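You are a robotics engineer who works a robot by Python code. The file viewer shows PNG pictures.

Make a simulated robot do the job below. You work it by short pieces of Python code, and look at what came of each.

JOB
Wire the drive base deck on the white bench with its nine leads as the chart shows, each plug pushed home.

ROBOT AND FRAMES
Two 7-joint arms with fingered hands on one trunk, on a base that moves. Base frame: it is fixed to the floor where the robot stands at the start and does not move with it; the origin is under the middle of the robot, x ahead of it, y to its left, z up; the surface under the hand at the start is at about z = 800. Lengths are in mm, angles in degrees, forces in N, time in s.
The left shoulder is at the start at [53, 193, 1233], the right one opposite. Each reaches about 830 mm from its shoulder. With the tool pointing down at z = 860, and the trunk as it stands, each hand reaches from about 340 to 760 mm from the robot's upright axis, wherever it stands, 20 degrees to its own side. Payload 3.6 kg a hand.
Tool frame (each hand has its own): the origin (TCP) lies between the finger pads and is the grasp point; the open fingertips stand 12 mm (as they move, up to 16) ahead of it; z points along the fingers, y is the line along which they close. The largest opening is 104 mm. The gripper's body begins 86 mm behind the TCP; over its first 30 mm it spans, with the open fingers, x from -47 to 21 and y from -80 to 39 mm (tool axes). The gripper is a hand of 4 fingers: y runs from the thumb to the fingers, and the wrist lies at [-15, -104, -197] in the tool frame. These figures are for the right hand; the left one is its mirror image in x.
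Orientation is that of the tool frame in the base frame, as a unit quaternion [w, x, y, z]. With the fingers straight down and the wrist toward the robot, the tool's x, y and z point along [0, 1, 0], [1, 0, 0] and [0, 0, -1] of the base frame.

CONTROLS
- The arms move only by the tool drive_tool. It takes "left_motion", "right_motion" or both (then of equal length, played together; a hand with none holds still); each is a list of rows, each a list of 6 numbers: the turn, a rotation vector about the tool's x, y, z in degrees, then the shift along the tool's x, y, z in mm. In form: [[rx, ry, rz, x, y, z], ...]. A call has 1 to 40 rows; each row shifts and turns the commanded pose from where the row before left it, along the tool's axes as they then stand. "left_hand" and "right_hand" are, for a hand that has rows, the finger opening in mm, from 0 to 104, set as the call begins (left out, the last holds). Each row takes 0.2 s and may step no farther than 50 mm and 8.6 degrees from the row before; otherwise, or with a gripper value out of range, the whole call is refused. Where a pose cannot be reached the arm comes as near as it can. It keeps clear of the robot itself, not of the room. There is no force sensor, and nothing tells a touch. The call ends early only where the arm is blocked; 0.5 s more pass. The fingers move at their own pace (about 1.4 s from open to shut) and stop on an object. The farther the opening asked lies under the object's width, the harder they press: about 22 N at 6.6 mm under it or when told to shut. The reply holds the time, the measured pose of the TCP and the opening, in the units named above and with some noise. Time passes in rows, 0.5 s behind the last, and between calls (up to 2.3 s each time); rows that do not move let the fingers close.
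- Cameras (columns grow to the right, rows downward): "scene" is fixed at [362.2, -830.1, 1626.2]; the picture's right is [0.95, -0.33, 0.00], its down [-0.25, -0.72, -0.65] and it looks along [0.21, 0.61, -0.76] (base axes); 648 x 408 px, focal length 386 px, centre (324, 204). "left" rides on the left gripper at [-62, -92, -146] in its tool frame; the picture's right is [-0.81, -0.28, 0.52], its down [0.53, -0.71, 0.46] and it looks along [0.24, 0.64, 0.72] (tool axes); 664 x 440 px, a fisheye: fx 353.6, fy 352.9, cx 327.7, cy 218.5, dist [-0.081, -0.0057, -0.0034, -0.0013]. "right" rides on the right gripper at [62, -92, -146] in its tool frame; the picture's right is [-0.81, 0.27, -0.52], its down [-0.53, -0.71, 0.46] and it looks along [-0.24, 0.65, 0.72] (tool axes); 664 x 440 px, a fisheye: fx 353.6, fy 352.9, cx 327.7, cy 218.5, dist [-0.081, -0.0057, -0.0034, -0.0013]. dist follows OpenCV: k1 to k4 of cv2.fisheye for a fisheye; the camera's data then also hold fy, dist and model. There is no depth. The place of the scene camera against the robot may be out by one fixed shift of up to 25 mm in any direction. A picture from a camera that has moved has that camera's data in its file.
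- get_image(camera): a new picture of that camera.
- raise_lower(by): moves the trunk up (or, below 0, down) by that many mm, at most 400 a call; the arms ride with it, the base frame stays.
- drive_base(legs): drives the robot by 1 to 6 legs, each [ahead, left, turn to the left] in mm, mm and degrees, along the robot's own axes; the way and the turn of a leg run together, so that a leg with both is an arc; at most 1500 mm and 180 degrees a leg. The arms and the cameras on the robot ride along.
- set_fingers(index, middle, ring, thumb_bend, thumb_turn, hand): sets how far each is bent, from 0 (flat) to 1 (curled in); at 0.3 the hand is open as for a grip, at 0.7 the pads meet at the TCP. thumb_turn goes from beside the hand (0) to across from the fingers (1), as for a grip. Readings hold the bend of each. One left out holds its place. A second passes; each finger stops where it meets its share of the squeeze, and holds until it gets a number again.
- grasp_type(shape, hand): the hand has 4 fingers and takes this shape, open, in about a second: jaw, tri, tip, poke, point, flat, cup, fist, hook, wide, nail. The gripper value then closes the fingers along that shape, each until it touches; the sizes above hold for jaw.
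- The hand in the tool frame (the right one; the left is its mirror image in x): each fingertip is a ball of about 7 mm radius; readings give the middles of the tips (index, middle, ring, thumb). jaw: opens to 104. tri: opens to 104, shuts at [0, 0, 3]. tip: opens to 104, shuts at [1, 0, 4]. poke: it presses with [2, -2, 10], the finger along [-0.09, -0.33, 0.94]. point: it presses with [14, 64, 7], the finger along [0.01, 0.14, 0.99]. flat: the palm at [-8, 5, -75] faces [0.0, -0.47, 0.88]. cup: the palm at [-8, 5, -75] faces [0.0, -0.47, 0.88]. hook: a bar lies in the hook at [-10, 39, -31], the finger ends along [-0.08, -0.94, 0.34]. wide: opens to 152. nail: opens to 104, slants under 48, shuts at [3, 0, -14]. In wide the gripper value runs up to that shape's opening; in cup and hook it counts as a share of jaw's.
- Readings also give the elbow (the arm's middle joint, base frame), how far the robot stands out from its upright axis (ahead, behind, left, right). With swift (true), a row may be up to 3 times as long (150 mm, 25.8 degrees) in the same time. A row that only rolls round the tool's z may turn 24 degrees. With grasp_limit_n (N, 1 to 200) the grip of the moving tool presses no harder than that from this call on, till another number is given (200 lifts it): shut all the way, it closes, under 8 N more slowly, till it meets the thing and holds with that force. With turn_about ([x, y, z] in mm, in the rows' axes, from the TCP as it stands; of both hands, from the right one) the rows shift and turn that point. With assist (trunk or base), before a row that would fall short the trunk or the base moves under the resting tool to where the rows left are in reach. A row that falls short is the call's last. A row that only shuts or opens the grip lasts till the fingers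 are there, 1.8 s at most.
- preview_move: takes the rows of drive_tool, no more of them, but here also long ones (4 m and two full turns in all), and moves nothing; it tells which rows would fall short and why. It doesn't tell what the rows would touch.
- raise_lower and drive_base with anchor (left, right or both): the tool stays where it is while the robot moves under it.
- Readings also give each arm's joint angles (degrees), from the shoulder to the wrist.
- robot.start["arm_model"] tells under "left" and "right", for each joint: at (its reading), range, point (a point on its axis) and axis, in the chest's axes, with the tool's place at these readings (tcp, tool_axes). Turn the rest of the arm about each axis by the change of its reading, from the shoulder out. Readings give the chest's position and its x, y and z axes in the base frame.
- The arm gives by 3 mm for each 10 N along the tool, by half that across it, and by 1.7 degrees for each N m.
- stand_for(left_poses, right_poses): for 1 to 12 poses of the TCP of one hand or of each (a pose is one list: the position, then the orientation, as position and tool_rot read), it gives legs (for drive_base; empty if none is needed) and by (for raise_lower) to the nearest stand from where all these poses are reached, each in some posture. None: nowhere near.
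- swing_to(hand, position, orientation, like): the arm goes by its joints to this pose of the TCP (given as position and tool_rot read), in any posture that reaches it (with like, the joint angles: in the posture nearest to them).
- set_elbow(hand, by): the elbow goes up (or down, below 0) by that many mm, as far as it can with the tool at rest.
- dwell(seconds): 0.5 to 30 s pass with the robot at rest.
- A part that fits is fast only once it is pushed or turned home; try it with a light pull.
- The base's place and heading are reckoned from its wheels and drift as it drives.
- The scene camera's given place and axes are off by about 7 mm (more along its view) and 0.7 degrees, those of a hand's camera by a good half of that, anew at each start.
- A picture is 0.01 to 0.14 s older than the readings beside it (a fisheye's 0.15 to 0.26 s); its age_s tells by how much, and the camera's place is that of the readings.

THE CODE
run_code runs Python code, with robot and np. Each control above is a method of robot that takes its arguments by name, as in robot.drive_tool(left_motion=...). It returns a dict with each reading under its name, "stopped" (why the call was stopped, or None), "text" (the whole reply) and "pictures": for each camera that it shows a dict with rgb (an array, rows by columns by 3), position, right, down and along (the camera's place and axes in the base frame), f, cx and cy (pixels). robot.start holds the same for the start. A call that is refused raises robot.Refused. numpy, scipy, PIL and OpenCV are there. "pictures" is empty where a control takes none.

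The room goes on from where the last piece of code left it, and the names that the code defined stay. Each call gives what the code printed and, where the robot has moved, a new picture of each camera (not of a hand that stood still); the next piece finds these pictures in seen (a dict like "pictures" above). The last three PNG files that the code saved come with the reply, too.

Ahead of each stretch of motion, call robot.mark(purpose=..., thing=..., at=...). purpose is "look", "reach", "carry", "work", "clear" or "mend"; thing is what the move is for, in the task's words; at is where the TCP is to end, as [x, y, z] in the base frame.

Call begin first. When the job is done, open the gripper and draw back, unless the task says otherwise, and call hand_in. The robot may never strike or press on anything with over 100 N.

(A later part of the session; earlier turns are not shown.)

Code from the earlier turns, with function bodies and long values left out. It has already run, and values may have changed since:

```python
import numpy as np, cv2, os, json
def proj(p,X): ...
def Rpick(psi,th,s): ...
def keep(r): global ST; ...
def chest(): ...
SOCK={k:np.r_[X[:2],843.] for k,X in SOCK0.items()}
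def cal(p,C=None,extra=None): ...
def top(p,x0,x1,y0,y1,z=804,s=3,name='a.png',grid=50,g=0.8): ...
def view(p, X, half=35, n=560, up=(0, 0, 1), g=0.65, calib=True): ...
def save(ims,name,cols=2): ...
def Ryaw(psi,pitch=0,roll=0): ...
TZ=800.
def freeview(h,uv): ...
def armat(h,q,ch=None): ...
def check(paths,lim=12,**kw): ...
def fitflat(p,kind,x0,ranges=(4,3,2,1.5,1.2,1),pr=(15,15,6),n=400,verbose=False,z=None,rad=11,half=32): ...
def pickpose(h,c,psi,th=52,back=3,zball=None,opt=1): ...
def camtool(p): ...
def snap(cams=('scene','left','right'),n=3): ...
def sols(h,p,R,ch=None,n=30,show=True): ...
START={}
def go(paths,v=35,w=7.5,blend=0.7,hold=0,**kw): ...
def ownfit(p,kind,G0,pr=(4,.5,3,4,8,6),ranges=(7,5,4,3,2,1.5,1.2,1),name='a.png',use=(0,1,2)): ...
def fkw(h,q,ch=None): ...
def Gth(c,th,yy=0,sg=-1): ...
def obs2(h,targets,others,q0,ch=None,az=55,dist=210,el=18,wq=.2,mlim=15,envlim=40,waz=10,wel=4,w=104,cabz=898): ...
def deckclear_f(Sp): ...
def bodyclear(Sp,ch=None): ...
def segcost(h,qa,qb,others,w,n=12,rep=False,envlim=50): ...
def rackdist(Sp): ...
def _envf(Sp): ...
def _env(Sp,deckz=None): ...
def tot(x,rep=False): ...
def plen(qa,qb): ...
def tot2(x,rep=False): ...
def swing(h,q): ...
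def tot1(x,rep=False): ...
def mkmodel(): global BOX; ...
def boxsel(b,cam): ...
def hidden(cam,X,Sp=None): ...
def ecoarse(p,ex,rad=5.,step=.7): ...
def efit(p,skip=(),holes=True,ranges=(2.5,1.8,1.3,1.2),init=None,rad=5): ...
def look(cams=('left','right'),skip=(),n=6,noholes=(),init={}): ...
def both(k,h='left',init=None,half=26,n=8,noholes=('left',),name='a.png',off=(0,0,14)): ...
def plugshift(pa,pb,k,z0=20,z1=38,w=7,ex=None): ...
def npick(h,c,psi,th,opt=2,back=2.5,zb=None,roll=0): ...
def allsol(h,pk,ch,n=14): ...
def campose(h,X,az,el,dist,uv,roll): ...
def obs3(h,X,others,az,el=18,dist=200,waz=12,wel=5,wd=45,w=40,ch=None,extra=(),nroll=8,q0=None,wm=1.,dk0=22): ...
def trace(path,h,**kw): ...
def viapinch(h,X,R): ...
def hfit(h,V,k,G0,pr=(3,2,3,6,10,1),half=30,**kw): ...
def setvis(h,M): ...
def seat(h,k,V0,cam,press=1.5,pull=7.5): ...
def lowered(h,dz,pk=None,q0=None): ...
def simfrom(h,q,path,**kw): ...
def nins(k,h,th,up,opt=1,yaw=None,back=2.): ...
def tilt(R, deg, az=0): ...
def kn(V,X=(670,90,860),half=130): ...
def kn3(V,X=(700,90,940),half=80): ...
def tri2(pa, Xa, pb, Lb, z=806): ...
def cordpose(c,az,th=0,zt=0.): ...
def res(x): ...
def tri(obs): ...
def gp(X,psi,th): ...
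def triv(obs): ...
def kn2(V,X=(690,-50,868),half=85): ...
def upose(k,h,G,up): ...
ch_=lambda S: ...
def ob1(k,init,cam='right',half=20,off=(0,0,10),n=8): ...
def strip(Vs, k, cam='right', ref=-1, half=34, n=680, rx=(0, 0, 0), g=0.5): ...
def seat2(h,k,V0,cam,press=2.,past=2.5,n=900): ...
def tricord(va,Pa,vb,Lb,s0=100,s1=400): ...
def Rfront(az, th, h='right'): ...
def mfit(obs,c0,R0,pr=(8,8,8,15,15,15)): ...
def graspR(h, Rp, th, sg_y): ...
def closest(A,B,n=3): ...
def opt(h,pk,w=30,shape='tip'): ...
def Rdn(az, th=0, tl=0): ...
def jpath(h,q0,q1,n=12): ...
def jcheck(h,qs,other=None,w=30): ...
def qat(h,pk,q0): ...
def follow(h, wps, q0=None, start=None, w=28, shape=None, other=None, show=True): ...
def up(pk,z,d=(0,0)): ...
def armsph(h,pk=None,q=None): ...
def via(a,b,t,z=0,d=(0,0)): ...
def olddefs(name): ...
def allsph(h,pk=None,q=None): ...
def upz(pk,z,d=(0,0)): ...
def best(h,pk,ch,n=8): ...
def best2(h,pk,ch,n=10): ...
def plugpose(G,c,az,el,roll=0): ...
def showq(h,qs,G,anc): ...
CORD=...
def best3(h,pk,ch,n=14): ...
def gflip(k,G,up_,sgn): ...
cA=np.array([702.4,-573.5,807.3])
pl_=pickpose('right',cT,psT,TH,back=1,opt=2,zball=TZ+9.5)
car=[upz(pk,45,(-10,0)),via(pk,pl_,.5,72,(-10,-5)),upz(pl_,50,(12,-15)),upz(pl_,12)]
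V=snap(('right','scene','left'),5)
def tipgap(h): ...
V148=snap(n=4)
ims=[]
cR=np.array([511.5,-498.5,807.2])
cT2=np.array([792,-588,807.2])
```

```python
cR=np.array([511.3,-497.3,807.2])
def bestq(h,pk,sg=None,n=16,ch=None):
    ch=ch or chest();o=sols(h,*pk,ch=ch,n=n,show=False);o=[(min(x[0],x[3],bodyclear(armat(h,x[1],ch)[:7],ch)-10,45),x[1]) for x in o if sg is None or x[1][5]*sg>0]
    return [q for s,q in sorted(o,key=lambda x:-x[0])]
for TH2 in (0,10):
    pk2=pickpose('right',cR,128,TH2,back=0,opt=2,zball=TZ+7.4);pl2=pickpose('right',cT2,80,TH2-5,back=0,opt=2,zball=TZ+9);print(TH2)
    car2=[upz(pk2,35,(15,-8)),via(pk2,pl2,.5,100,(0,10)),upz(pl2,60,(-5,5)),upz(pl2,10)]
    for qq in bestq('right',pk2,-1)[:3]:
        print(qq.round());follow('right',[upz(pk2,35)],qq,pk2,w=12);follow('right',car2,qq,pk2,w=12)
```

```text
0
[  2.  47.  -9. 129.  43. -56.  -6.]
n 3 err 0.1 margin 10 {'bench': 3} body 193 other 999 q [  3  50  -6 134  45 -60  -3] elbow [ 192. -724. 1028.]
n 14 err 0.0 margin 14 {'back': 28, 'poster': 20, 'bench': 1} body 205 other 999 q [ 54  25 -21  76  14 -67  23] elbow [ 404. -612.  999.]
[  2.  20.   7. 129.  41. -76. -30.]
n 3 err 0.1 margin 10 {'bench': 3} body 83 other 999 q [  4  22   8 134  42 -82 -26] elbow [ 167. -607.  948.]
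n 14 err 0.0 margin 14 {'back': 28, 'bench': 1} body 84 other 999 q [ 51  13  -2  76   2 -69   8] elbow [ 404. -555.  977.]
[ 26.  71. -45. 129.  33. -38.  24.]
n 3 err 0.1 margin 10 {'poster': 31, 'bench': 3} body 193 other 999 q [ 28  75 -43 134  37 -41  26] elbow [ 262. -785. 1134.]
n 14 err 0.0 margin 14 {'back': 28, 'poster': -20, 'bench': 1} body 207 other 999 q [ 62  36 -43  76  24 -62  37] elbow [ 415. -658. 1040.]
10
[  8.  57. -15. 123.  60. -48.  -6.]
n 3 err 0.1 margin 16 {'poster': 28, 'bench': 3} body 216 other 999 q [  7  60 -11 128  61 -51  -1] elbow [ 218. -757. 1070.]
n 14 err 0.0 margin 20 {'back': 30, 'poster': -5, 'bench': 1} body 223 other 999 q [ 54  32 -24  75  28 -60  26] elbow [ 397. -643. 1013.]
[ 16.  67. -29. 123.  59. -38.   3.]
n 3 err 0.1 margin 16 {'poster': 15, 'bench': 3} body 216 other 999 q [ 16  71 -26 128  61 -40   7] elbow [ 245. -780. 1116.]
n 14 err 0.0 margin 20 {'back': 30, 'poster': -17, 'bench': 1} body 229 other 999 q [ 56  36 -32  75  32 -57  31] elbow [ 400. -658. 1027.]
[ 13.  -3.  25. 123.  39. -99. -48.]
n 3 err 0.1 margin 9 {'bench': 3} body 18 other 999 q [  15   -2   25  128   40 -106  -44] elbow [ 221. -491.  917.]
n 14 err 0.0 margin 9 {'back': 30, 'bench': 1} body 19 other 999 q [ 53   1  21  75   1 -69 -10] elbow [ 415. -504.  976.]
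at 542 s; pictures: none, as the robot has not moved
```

```python
go({'right':[pl_]},v=8)
robot.mark(purpose='clear',thing='top end of second blue lead',at=upz(pl_,35)[0].round().tolist())
keep(robot.drive_tool(right_motion=[[0]*6],right_hand=24))
go({'right':[upz(pl_,38,(4,-6))]},v=20)
TH2=2;pk2=pickpose('right',cR,128,TH2,back=0,opt=2,zball=TZ+7.2);hvp=upz(pk2,35)
qh=qat('right',hvp,[3,30,3,134,43,-73,-18]);jcheck('right',jpath('right',ST['right_joint angles'],qh))
robot.mark(purpose='reach',thing='red lead, top end (untangling)',at=pk2[0].round().tolist())
swing('right',qh)
V149=snap(n=5);ims=[]
for k,kind,x0 in (('R2b','DC',(511.3,-497.3,128)),('B1a','LAN',(483.2,-543.4,200.2))):
    x,im,P_=fitflat(V149['right'],kind,x0,n=400,rad=4);print(k,x.round(1),freeview('right',proj(cal(V149['right']),P_)));ims.append(im)
x,im,P_=fitflat(V149['scene'],'LAN',(460,-420,74),n=400,rad=8);print('B2a',x);ims.append(im)
save(ims,'a.png',3)
```

```text
right at [ 458.  -423.8  813.5] err [-1.1  -0.68 -0.13] 0.27 deg w 13.9 q [-16.  49. -22. 134. -15. -31.  98.] elbow [123.1, -714.6, 1049.5] t 543.2
right at [ 461.4 -429.5  849.7] err [-1.7  -0.38 -1.93] 0.31 deg w 23.4 q [-17.  55. -19. 141. -12. -36. 101.] elbow [134.0, -736.6, 1069.2] t 546.0
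q [  3.  32.   5. 133.  47. -75. -18.] err 0.0 elbow [ 172. -653.  970.]
tcp [[462, -428, 850], [484, -455, 839], [498, -477, 831], [505, -492, 827], [508, -500, 829], [509, -501, 835], [511, -497, 847]]
{'left': 848, 'door': 712, 'back': 306, 'chart': 283, 'poster': 86, 'bench': 13, 'deck': 87} other 299
stopped None q [  3.  31.   5. 133.  47. -76. -19.] pos [512.3, -498.1, 846.9] elbow [170.9, -647.8, 968.8] t 548.7
R2b [ 513.6 -498.2  127.4] -9.334148376800215
B1a [ 485.  -546.3  200. ] -11.654386727042038
B2a [ 459.73 -405.4    77.77]
at 549 s; pictures: scene, right, a.png
```

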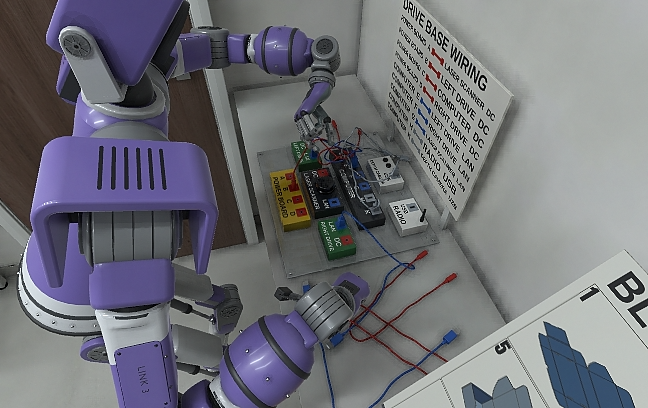

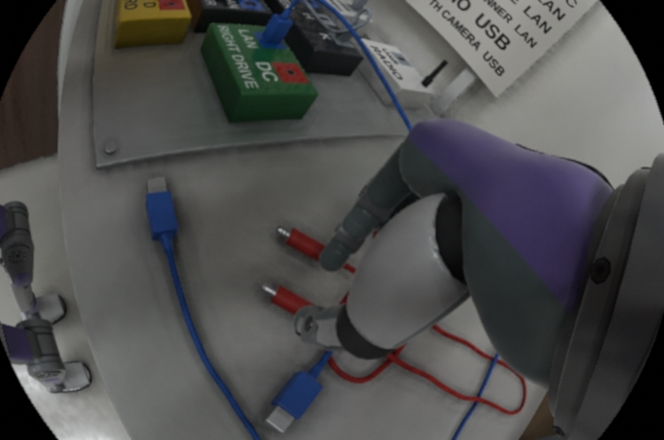

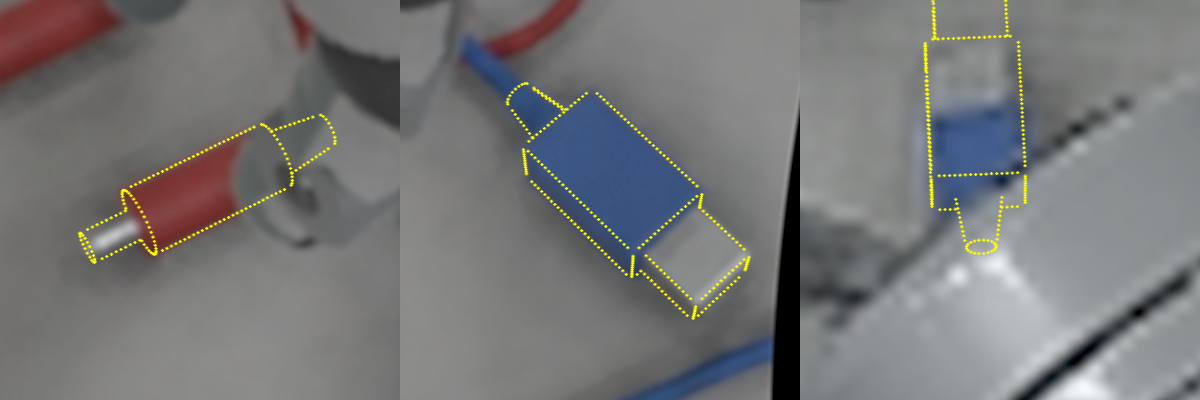

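```python
START['right']=camtool(V149['right'])
pk2=pickpose('right',(513.6,-498.2,807),127.4,TH2,back=0,opt=2,zball=TZ+7.0);pl2=pickpose('right',cT2,80,-3,back=0,opt=2,zball=TZ+9)
go({'right':[upz(pk2,8),pk2]},v=14,right_hand=21)
keep(robot.drive_tool(right_motion=[[0]*6]*2,right_hand=0,grasp_limit_n=10));print('gap',tipgap('right'),ST['right_gripper_width'])
car2=[upz(pk2,35,(15,-8)),via(pk2,pl2,.5,115,(0,15)),upz(pl2,65,(0,12)),upz(pl2,14)]
ok=check({'right':car2})
if ok and 20<tipgap('right')<28:
    robot.mark(purpose='carry',thing='top end of red lead, off the blue lead',at=pl2[0].round().tolist())
    go({'right':car2[:1]},v=12);print(tipgap('right'))
    if tipgap('right')>20: go({'right':car2[1:]},v=24);print(tipgap('right'))
    V150=snap(n=4);im=top(V150['scene'],380,850,-720,-330,z=806,s=2.5,name='a.png')
```

```text
right at [ 512.7 -496.7  811.6] err [-0.97  1.6  -0.34] 0.21 deg w 21.6 q [  2.  29.   3. 128.  45. -70. -22.] elbow [160.2, -640.6, 963.2] t 550.1
gap 21.4 6.8
right max err 0.0 q end [ 51.  19.  -9.  77.  10. -69.  14.] elbow [ 402. -583.  983.] wrist [ 688. -574. 1026.]
  clear {'left': 874, 'door': 758, 'back': 29, 'chart': 130, 'poster': 50, 'bench': 1, 'deck': 111} q6 max 91 worst elbow y -788
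rows 14 between arms 306
right at [ 529.7 -504.1  847.6] err [1.03 2.2  0.66] 0.32 deg w 6.7 q [  6.  32.   4. 130.  48. -76. -19.] elbow [186.7, -651.8, 969.5] t 553.3
21.6
right at [ 790.9 -587.6  826.3] err [-1.13  0.22 -1.64] 0.17 deg w 6.7 q [ 51.  19.  -9.  77.  10. -68.  14.] elbow [399.7, -584.9, 984.1] t 557.5
21.6
at 557 s; pictures: scene, right, a.png
```

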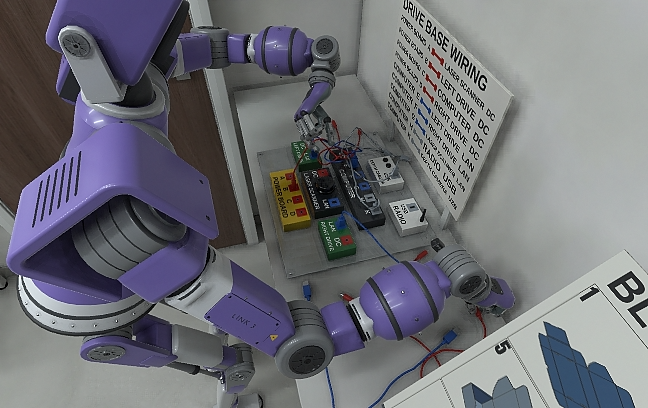

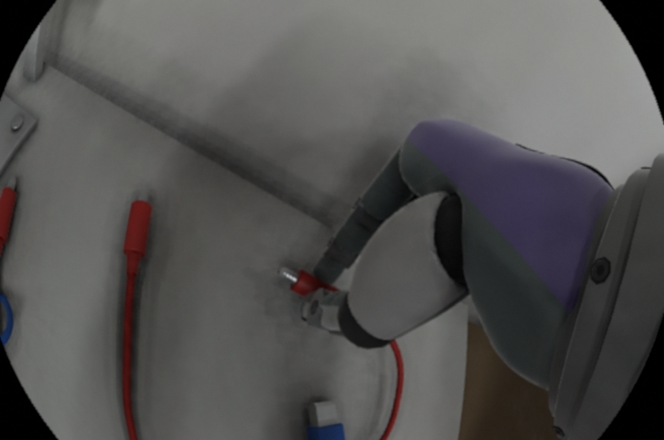

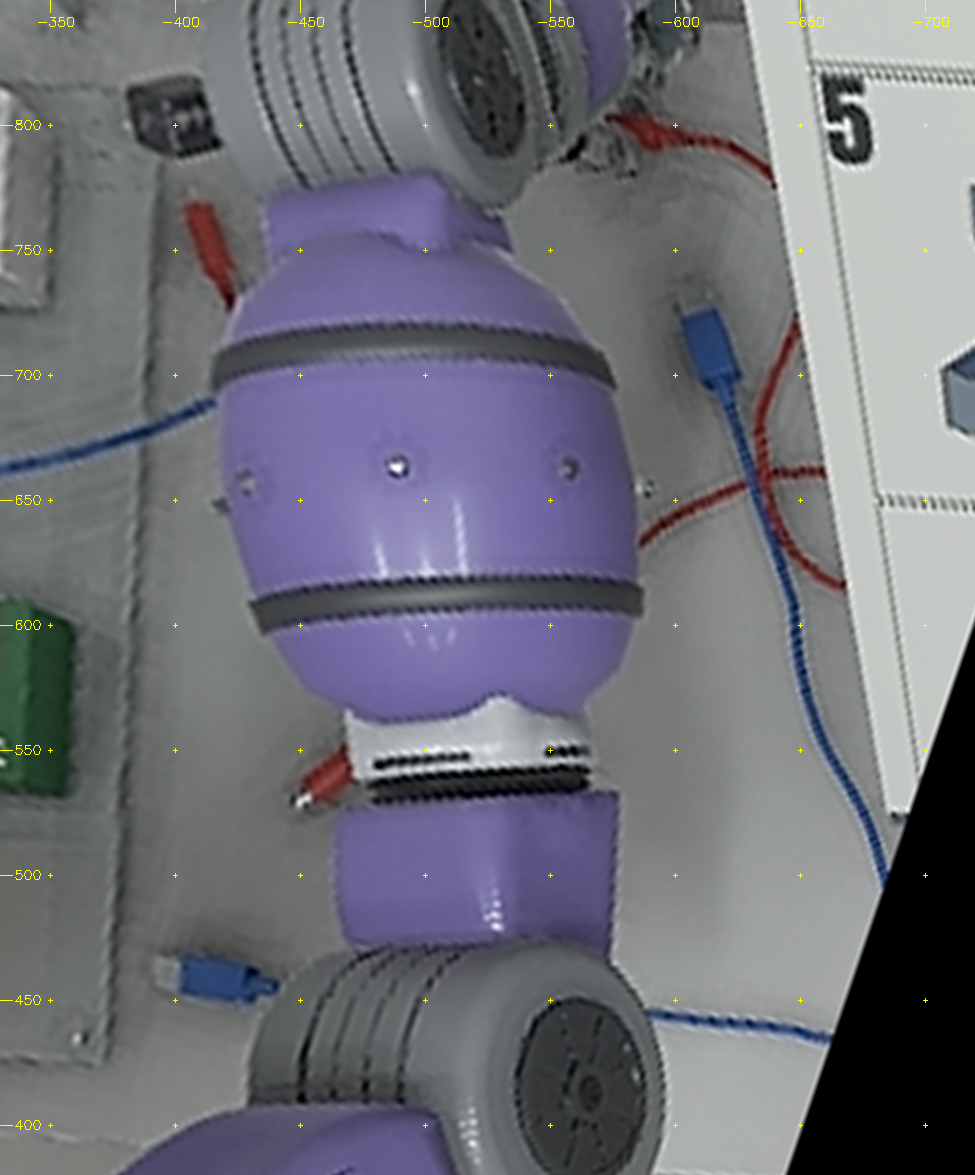

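```python
pl2b=upz(pl2,1,(3,-16))
go({'right':[pl2b]},v=8)
robot.mark(purpose='clear',thing='top end of red lead',at=upz(pl2b,60)[0].round().tolist())
keep(robot.drive_tool(right_motion=[[0]*6],right_hand=24))
go({'right':[upz(pl2b,25),upz(pl2b,70,(-40,20))]},v=25)
V151=snap(n=5)
x,im,P_=fitflat(V151['scene'],'LAN',(459,-415,78),n=400,rad=6);print('B2a',x);xB=x
x,im2,P_=fitflat(V149['right'],'LAN',(459,-415,78),n=400,rad=6);print('B2a right',x)
save([im,im2],'b.png')
im=top(V151['scene'],380,850,-720,-330,z=806,s=2.,name='a.png')
pk=pickpose('right',(xB[0],xB[1],807.3),xB[2],50,back=3);hvp=upz(pk,40)
print(best3('right',hvp,chest()),'\n',best3('right',pk,chest()))
```

```text
right at [ 795.6 -603.1  814.5] err [ 0.57  0.72 -0.44] 0.27 deg w 6.7 q [ 52.  20.  -9.  73.  11. -65.  12.] elbow [405.4, -590.3, 986.2] t 558.7
right at [ 753.6 -583.8  883.4] err [-1.43  0.02 -1.54] 0.27 deg w 26.3 q [ 47.  22.  -7.  94.  12. -82.  16.] elbow [383.7, -599.2, 977.2] t 562.0
B2a [ 457.61 -418.3    81.36]
B2a right [ 458.66 -420.21   81.42]
s8 m8 c43 [23, 36, -13, 108, 96, -107, -154] e[263, -666, 974] / s16 m22 c16 [29, 49, -28, 108, -75, 93, 23] e[283, -713, 1018] 
 s3 m3 c136 [108, -18, 144, 102, -103, -89, 92] e[533, -408, 1183] / s20 m24 c20 [30, 47, -32, 102, -78, 91, 17] e[285, -705, 1010]
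at 562 s; pictures: scene, right, b.png, a.png
```

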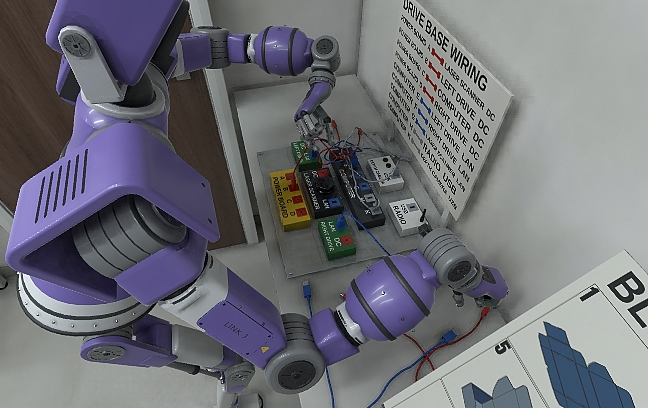

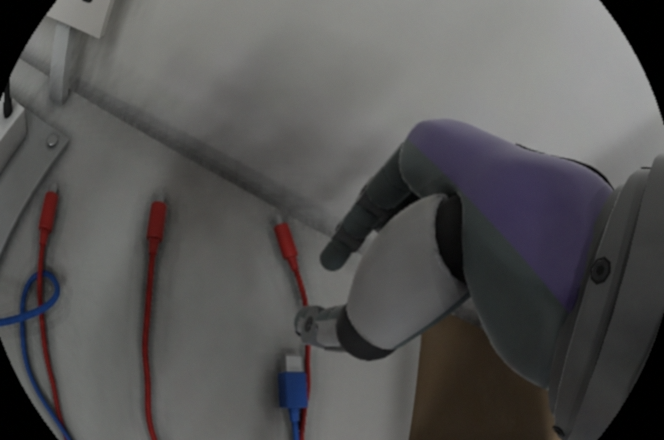

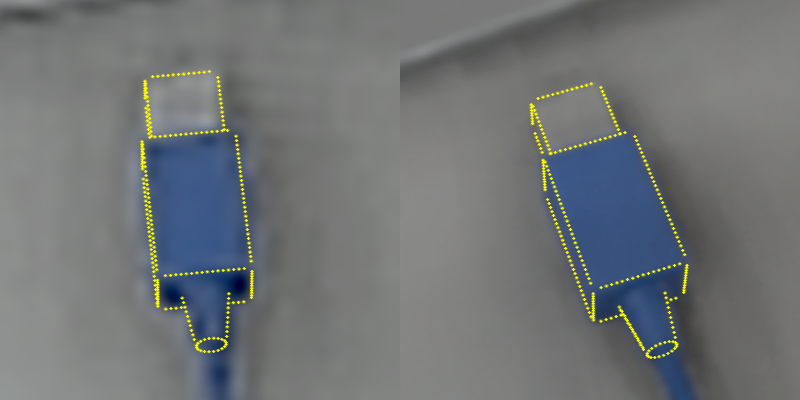

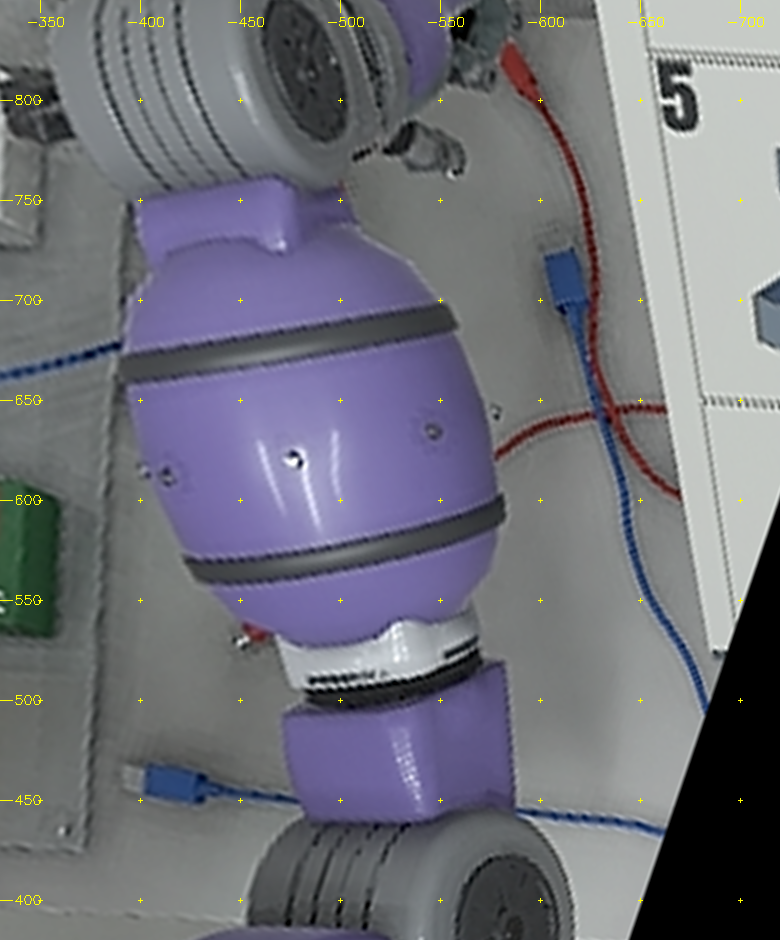

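```python
cA=np.array([458.2,-419.3,807.3]);TH=48
pk=pickpose('right',cA,81.4,TH,back=3);hvp=upz(pk,42)
qh=qat('right',hvp,[20,38,-14,108,-84,100,22]);jcheck('right',jpath('right',ST['right_joint angles'],qh))
q,*_=follow('right',[pk],qh,hvp)
Gn=(pk[1].T@(cA-pk[0]),pk[1].T@Ryaw(81.4));hv=gflip('LSLAN',Gn,14,1)
for car in ([upz(pk,35),plugpose(Gn,(520,-400,880),40,-8),plugpose(Gn,(580,-330,930),-25,-40),upz(hv,45,(5,-15)),hv],
            [upz(pk,35),plugpose(Gn,(540,-400,880),30,-25),plugpose(Gn,(600,-310,940),-40,-65),upz(hv,45,(5,-15)),hv]):
    qi,*_=follow('right',car,q,pk,w=14)
print(best3('right',hv,chest()))
```

```text
q [ 25.  39. -16. 109. -83. 104.  28.] err 0.0 elbow [ 270. -678.  983.]
tcp [[755, -583, 884], [824, -617, 955], [841, -583, 1042], [800, -490, 1083], [708, -394, 1045], [584, -362, 947], [457, -425, 853]]
{'left': 751, 'door': 677, 'back': -1, 'chart': 68, 'poster': 37, 'bench': 40, 'deck': 53} other 172
n 4 err 0.0 margin 11 {'poster': 38, 'bench': -2} body 183 other 999 q [ 24  37 -19 102 -88 103  21] elbow [ 267. -668.  976.]
n 31 err 81.2 margin 2 {'poster': 39, 'bench': 3, 'deck': 13} body -111 other 999 q [   4  -21  -11  120 -162   56  170] elbow [ 172. -370.  945.]
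n 31 err 81.2 margin 2 {'poster': 39, 'bench': 3, 'deck': 13} body -111 other 999 q [   4  -21  -11  120 -162   56  170] elbow [ 172. -370.  945.]
s24 m24 c29 [82, 33, -100, 120, 2, -55, 131] e[468, -635, 1084]
at 562 s; pictures: none, as the robot has not moved
```

```python
for TH in (44,50):
    pk=pickpose('right',cA,81.4,TH,back=3);hvp=upz(pk,32);print(TH)
    ap=[(np.array([640,-490,890.]),Rpick(-20,15,1)),(np.array([520,-425,870.]),Rpick(45,35,1)),hvp]
    q,*_=follow('right',ap);q,*_=follow('right',[pk],q,hvp)
    Gn=(pk[1].T@(cA-pk[0]),pk[1].T@Ryaw(81.4));hv=gflip('LSLAN',Gn,14,1)
    car=[upz(plugpose(Gn,cA+[8,0,0],74,-3),30),plugpose(Gn,(540,-400,880),30,-20),plugpose(Gn,(600,-310,940),-40,-60),upz(hv,45,(5,-15)),hv]
    qi,*_=follow('right',car,q,pk,w=14)
```

```text
44
n 27 err 0.0 margin 19 {'poster': 18, 'bench': 30, 'deck': 55} body 193 other 999 q [  30   46  -28  109   99  -96 -150] elbow [ 288. -703. 1009.]
n 3 err 0.1 margin 17 {'poster': 27, 'bench': -2} body 217 other 999 q [  29   44  -30  104   96  -95 -155] elbow [ 286. -695. 1001.]
n 30 err 0.1 margin 18 {'poster': 28, 'bench': 2, 'deck': 8} body 2 other 999 q [ 18   0 -25 119  13 -60  43] elbow [ 234. -476.  916.]
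50
n 28 err 0.0 margin 15 {'poster': 18, 'bench': 30, 'deck': 56} body 193 other 999 q [  27   46  -25  107  102  -95 -157] elbow [ 278. -703. 1007.]
n 3 err 0.1 margin 10 {'poster': 22, 'bench': -2} body 213 other 999 q [  27   44  -27  101   99  -95 -162] elbow [ 277. -694.  998.]
n 30 err 0.1 margin 11 {'poster': 23, 'bench': 2, 'deck': 15} body -1 other 999 q [ 19  -2 -27 120   7 -66  43] elbow [ 242. -465.  917.]
at 562 s; pictures: none, as the robot has not moved
```

```python
ap=[(np.array([650,-490,895.]),Rpick(-20,15,1)),(np.array([530,-415,875.]),Rpick(42,35,1)),upz(pk,32,(2,2))]
if check({'right':ap}):
    robot.mark(purpose='reach',thing='second blue LAN lead, plug for LASER SCANNER LAN',at=pk[0].round().tolist())
    go({'right':ap},right_hand=25)
    V152=snap(n=5)
    x,im,P_=fitflat(V152['right'],'LAN',(458.2,-419.3,81.4),n=500,rad=4);print(x,freeview('right',proj(cal(V152['right']),P_)));save([im],'a.png',1)
```

```text
right max err 0.0 q end [  28.   46.  -26.  107.  102.  -95. -157.] elbow [ 280. -701. 1006.] wrist [ 542. -578.  982.]
  clear {'left': 807, 'door': 709, 'back': 65, 'chart': 138, 'poster': 21, 'bench': 30, 'deck': 47} q6 max 95 worst elbow y -770
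rows 28 between arms 232
right at [ 459.  -422.2  844.1] err [-0.35  0.72  0.8 ] 0.52 deg w 27.0 q [  28.   45.  -25.  106.  102.  -96. -157.] elbow [279.3, -698.0, 1004.9] t 568.1
[ 461.53 -421.1    81.49] 25.54838602738829
at 568 s; pictures: scene, right, a.png
```

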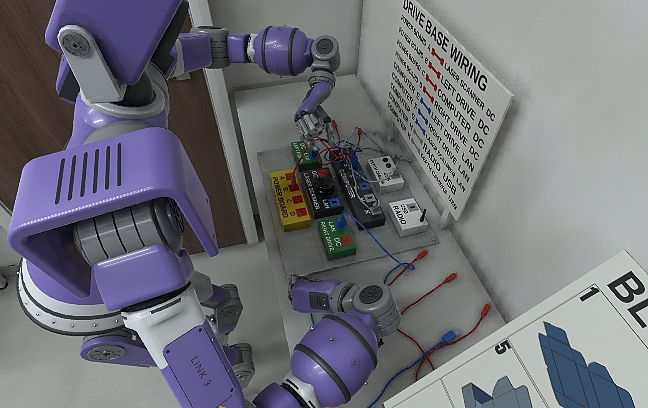

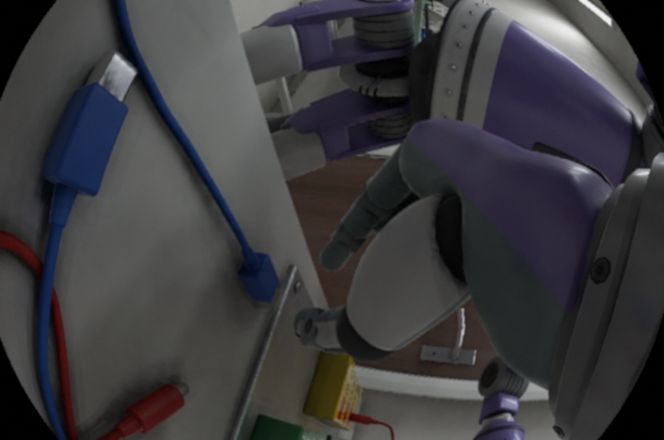

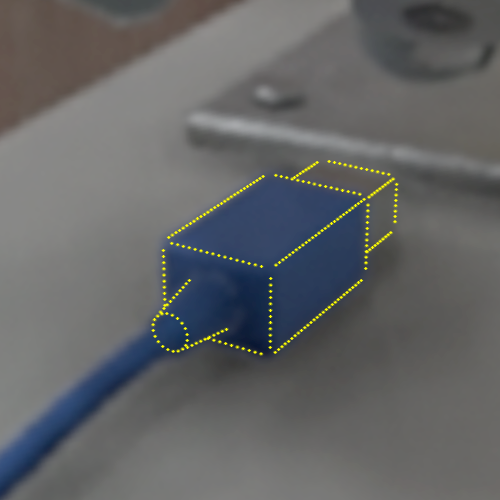

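```python
START['right']=camtool(V152['right'])
cA=np.array([460.6,-419.6,807.9]);pk=pickpose('right',cA,81.5,50,back=2.5,zball=TZ+7.9)
go({'right':[upz(pk,8),pk]},v=12)
keep(robot.drive_tool(right_motion=[[0]*6]*2,right_hand=0,grasp_limit_n=18));print('gap',tipgap('right'))
Gn=(pk[1].T@(cA-pk[0]),pk[1].T@Ryaw(81.5))
robot.mark(purpose='carry',thing='second blue LAN lead plug to LASER SCANNER LAN',at=hv[0].round().tolist())
go({'right':[upz(plugpose(Gn,cA+[6,0,0],76,-3),28)]},v=12);print('gap',tipgap('right'))
V153=snap(('right',),6);G=ownfit(V153['right'],'LAN',Gn,name='a.png')
hv=gflip('LSLAN',G,14,1)
car=[plugpose(G,(540,-400,885),30,-20),plugpose(G,(600,-310,950),-40,-60),upz(hv,50,(5,-10)),hv]
qi,*_=follow('right',car,w=14);oI=allsph('right',hv,[45,25,-60,118,5,-55,85])
o=obs3('left',SOCK['LSLAN'],[oI,CORD],-90,el=26,dist=200,waz=50,wel=6);OL_=o
```

```text
right at [ 460.4 -422.3  810.5] err [ 0.57  2.42 -1.1 ] 0.24 deg w 27.0 q [  28.   43.  -27.  101.   99.  -95. -162.] elbow [280.1, -692.4, 992.7] t 569.5
gap 25.8
right at [ 466.  -422.5  840. ] err [0.6  1.93 0.14] 0.41 deg w 12.4 q [  26.   46.  -24.  108.  100.  -92. -151.] elbow [273.7, -703.0, 1006.2] t 572.5
gap 25.7
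x [-0.76 -0.64 -1.24  1.35 -1.28  3.93] 
sd [0.68 0.42 0.25 0.82 0.47 1.06] inl [63] med res 0.41
G [ 0.94 -0.64  6.56] axis [-0.66  0.02  0.75] y [-0.04  1.   -0.06]
n 29 err 0.0 margin 17 {'poster': 24, 'bench': 28, 'deck': 13} body 9 other 999 q [ 21  -1 -25 118  14 -67  39] elbow [ 252. -472.  918.]
J 1.6 az/el/d -82 28 246 uv [477. 270.] tcp [ 596. -179.  944.] cam [565.   2. 955.] q [  54.   61.  -51.  102.  137.  -60. -146.] elbow [ 342.  160. 1096.] env 76 deck 47 other 34 body 267 turn 27
J 2.5 az/el/d -102 33 241 uv [465. 310.] tcp [ 573. -182.  933.] cam [639. -15. 970.] q [  68.   50.  -57.   91.  126.  -89. -155.] elbow [ 405.  120. 1089.] env 119 deck 54 other 34 body 258 turn 7
J 1.3 az/el/d -75 28 226 uv [525. 261.] tcp [ 624. -185.  957.] cam [544. -21. 946.] q [  48.   61.  -47.  103.  149.  -47. -141.] elbow [ 329.  159. 1084.] env 71 deck 52 other 34 body 266 turn 48
at 573 s; pictures: scene, right, a.png
```

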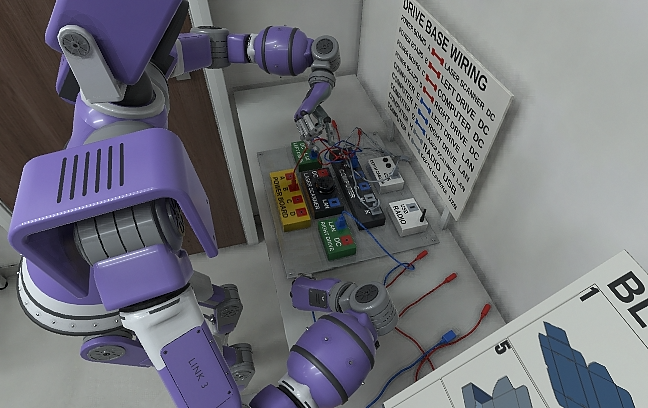

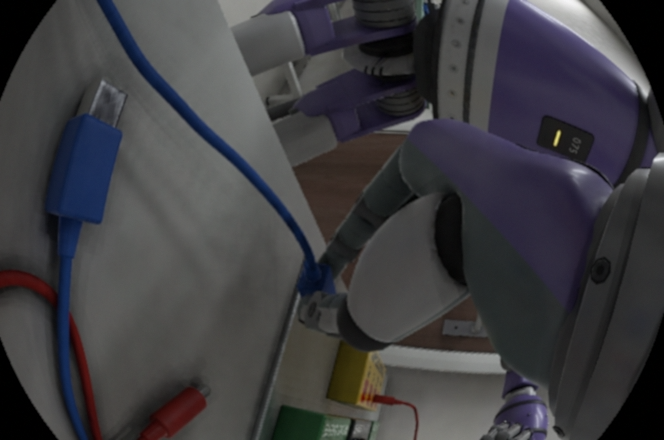

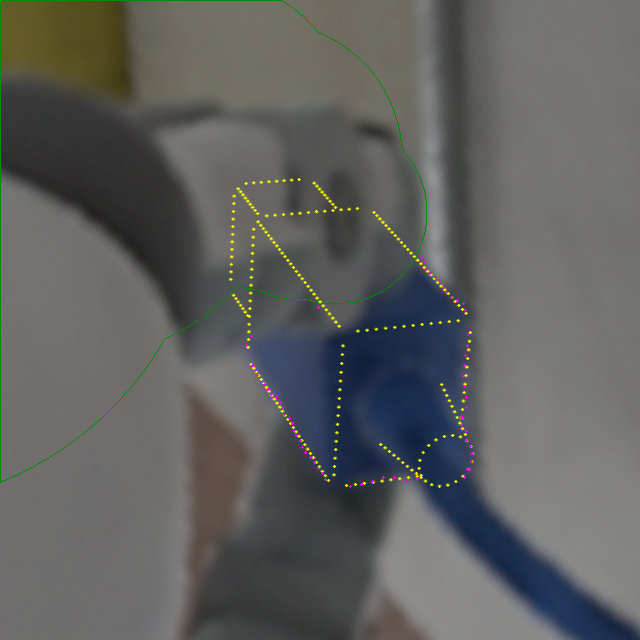

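```python
res=[]
for q0 in ([30,60,-35,120,80,20,-70],[20,45,-30,125,-60,-40,70]):
    o=obs3('left',SOCK['LSLAN'],[oI,CORD],-32,el=22,dist=200,waz=10,wel=6,q0=q0,wm=.3);res.append(o)
for o in res: jcheck('left',jpath('left',ST['left_joint angles'],o[1]),allsph('right'))
```

```text
J 3.4 az/el/d -42 27 233 uv [501. 257.] tcp [ 592. -179.  949.] cam [443. -73. 945.] q [ 14.  63. -27. 131.  74.  -7. -79.] elbow [ 241.  170. 1074.] env 55 deck 55 other 30 body 207 turn 31
J 0.9 az/el/d -37 20 223 uv [584. 145.] tcp [606. -94. 967.] cam [430. -87. 917.] q [  1.  63. -28. 130.  92.  36. -97.] elbow [ 205.  169. 1077.] env 52 deck 59 other 34 body 200 turn 15
J 39.9 az/el/d -28 20 197 uv [486. 202.] tcp [ 565. -252.  922.] cam [ 434. -125.  908.] q [  -6.   16.  -19.  133.   32.  -30. -144.] elbow [116. -23. 951.] env 83 deck 12 other 1 body 42 turn 79
J 0.3 az/el/d -33 22 198 uv [592. 195.] tcp [ 609. -151.  980.] cam [ 443. -112.  913.] q [  9.  57. -33. 130. -96. -28.  78.] elbow [ 217.  152. 1047.] env 53 deck 48 other 34 body 189 turn 36
J 12.5 az/el/d -25 28 202 uv [472. 215.] tcp [ 614. -177.  919.] cam [ 435. -138.  934.] q [ 37.  59. -58. 135. -24. -41.  19.] elbow [ 296.  152. 1058.] env 67 deck 35 other 18 body 167 turn 48
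J 1.2 az/el/d -34 19 223 uv [511.  99.] tcp [ 485. -267.  932.] cam [421. -96. 913.] q [  -2.   48.  -40.  129. -148.   -5.    8.] elbow [ 165.  117. 1017.] env 55 deck 26 other 37 body 121 turn 137
tcp [[590, -150, 984], [610, -172, 938], [626, -178, 908], [636, -171, 896], [637, -154, 903], [628, -127, 928], [606, -94, 967]]
{'left': 180, 'door': 52, 'back': 207, 'chart': 163, 'poster': 529, 'bench': 76, 'deck': 26} other 252
tcp [[590, -150, 984], [611, -77, 864], [643, -7, 822], [674, 23, 838], [691, 1, 888], [671, -66, 945], [609, -151, 980]]
{'left': 195, 'door': 53, 'back': 181, 'chart': 137, 'poster': 541, 'bench': -4, 'deck': -11} other 268
at 573 s; pictures: none, as the robot has not moved
```

```python
OL_=res[0];qs=jpath('left',ST['left_joint angles'],OL_[1],4)
wl=[upz(fkw('left',q_),z) for q_,z in zip(qs[1:],(55,80,50,0))];wl[-1]=OL_[2]
follow('left',wl);follow('left',[OL_[2]])
pth={'left':wl,'right':car[:3]};print(check(pth))
```

```text
n 17 err 0.3 margin 14 {'door': 52} body 203 other 999 q [ 32  74 -66 130  97  53 -95] elbow [ 268.  190. 1123.]
n 17 err 0.1 margin 2 {'door': 52} body 113 other 999 q [ -10   29    1  130  152   -3 -170] elbow [113.  50. 984.]
left max err 0.2 q end [ 34.  74. -68. 130.  97.  53. -95.] elbow [ 270.  191. 1124.] wrist [392. -28. 979.]
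  clear {'left': 165, 'door': 52, 'back': 191, 'chart': 147, 'poster': 532, 'bench': 90, 'deck': 61} q6 max 89 worst elbow y 196
right max err 0.3 q end [ 25.  -1. -24. 124.  15. -77.  41.] elbow [ 277. -468.  920.] wrist [ 503. -370. 1073.]
  clear {'left': 629, 'door': 575, 'back': 211, 'chart': 170, 'poster': 24, 'bench': 28, 'deck': 44} q6 max 97 worst elbow y -767
rows 28 between arms 88
True
at 573 s; pictures: scene
```

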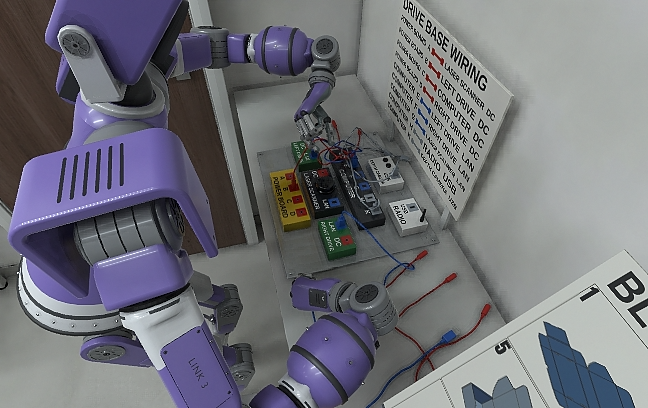

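```python
go(pth,v=28);print(tipgap('right'))
V154=snap(n=4);im=top(V154['scene'],380,850,-720,-150,z=806,s=2.,name='a.png')
```

```text
left at [605.5 -95.3 966.8] err [-0.09 -0.9  -0.6 ] 0.11 deg w 30.0 q [ 36.  74. -70. 130.  98.  54. -95.] elbow [274.1, 189.5, 1128.2] t 578.6
right at [ 601.7 -226.4  931.3] err [-0.86  1.17 -0.72] 0.27 deg w 12.4 q [ 33.  12. -35. 124.  18. -73.  58.] elbow [315.6, -539.5, 933.5] t 578.6
25.2
at 579 s; pictures: scene, right, left, a.png
```

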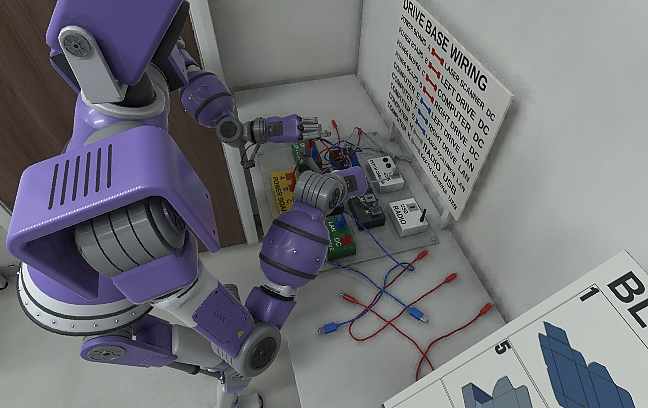

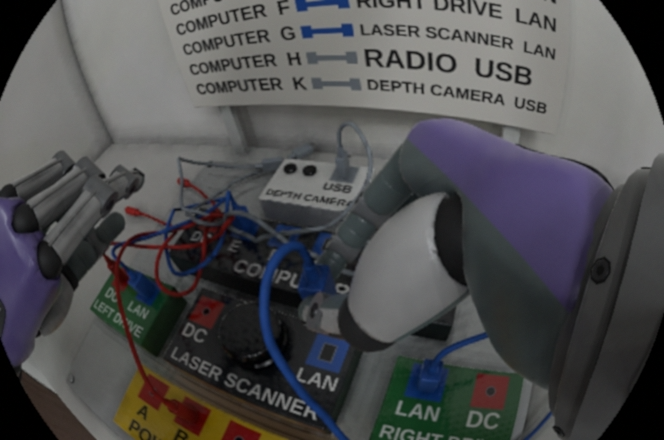

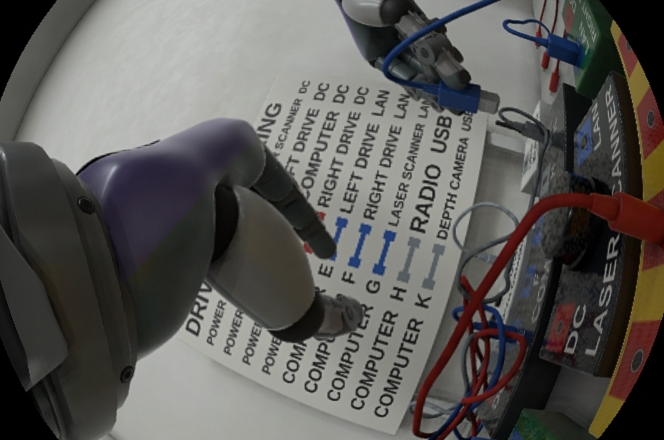

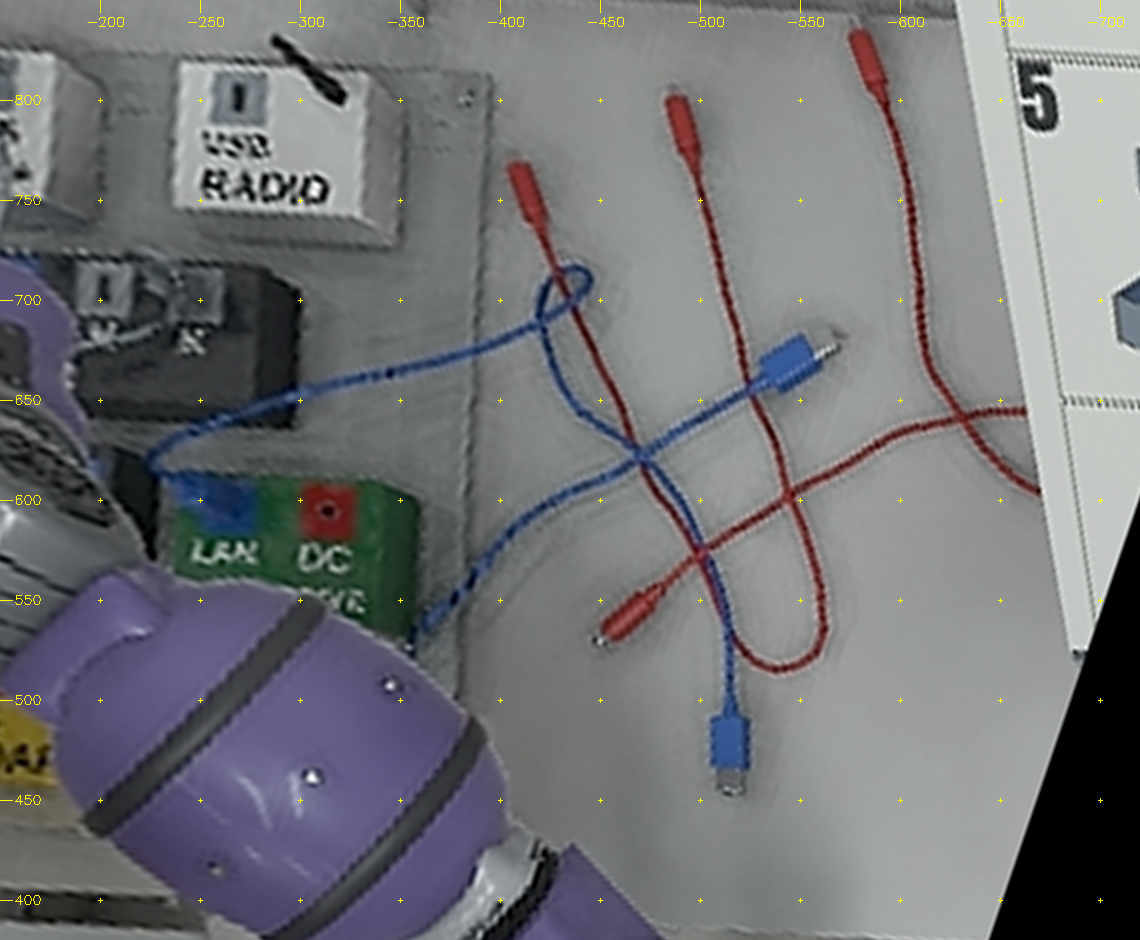

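```python
G=ownfit(V154['right'],'LAN',G,name='c.png');hv=gflip('LSLAN',G,13,1)
print(check({'right':[hv]}))
go({'right':[hv]},v=16)
V155=both('LSLAN',h='right',noholes=('left',),name='b.png')
M1=hfit('right',V155,'LSLAN',G)
```

```text
x [ 0.56 -0.34  0.12  0.5  -1.77 -0.87] 
sd [0.69 0.42 0.33 0.96 0.67 1.36] inl [64] med res 0.40
G [ 0.5  -0.97  6.93] axis [-0.68  0.03  0.73] y [-0.02  1.   -0.06]
right max err 0.0 q end [ 28.  12. -36. 118.  16. -62.  57.] elbow [ 286. -538.  924.] wrist [ 497. -363. 1018.]
  clear {'left': 620, 'door': 564, 'back': 232, 'chart': 190, 'poster': 131, 'bench': 68, 'deck': 11} q6 max 73 worst elbow y -656
rows 4 between arms 102
True
right at [ 598.8 -217.5  878.4] err [ 0.94  0.14 -3.01] 0.57 deg w 12.6 q [ 28.  12. -36. 118.  15. -62.  57.] elbow [284.6, -539.3, 925.1] t 580.3
left 0 651 med 0.47 [ 0.32 -0.08  0.05 -0.27 -0.73  2.4 ] sd [0.15 0.17 0.18]
right 0 741 med 0.30 [-0.03  0.26  0.06  0.21  3.13  0.57] sd [0.15 0.2  0.2 ]
left picture right [-0.61 -0.79  0.  ] elev 17 px/mm 15.0
right picture right [ 0.55 -0.84  0.  ] elev 60 px/mm 15.0
x [-2.17 -1.24  0.72 -3.91  0.8  -2.49] 
sd [0.05 0.07 0.05 0.32 0.2  0.42] inl [62, 136] med res 0.40
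tip-socket [-3.43  2.08 12.95] lean x,y deg [-4.03  0.44] yaw 2.4 | G [ 1.48 -2.31  4.93] axis [-0.67 -0.04  0.74] vis-kin [-1.36  2.42  0.78]
at 580 s; pictures: scene, right, c.png, b.png, a.png
```

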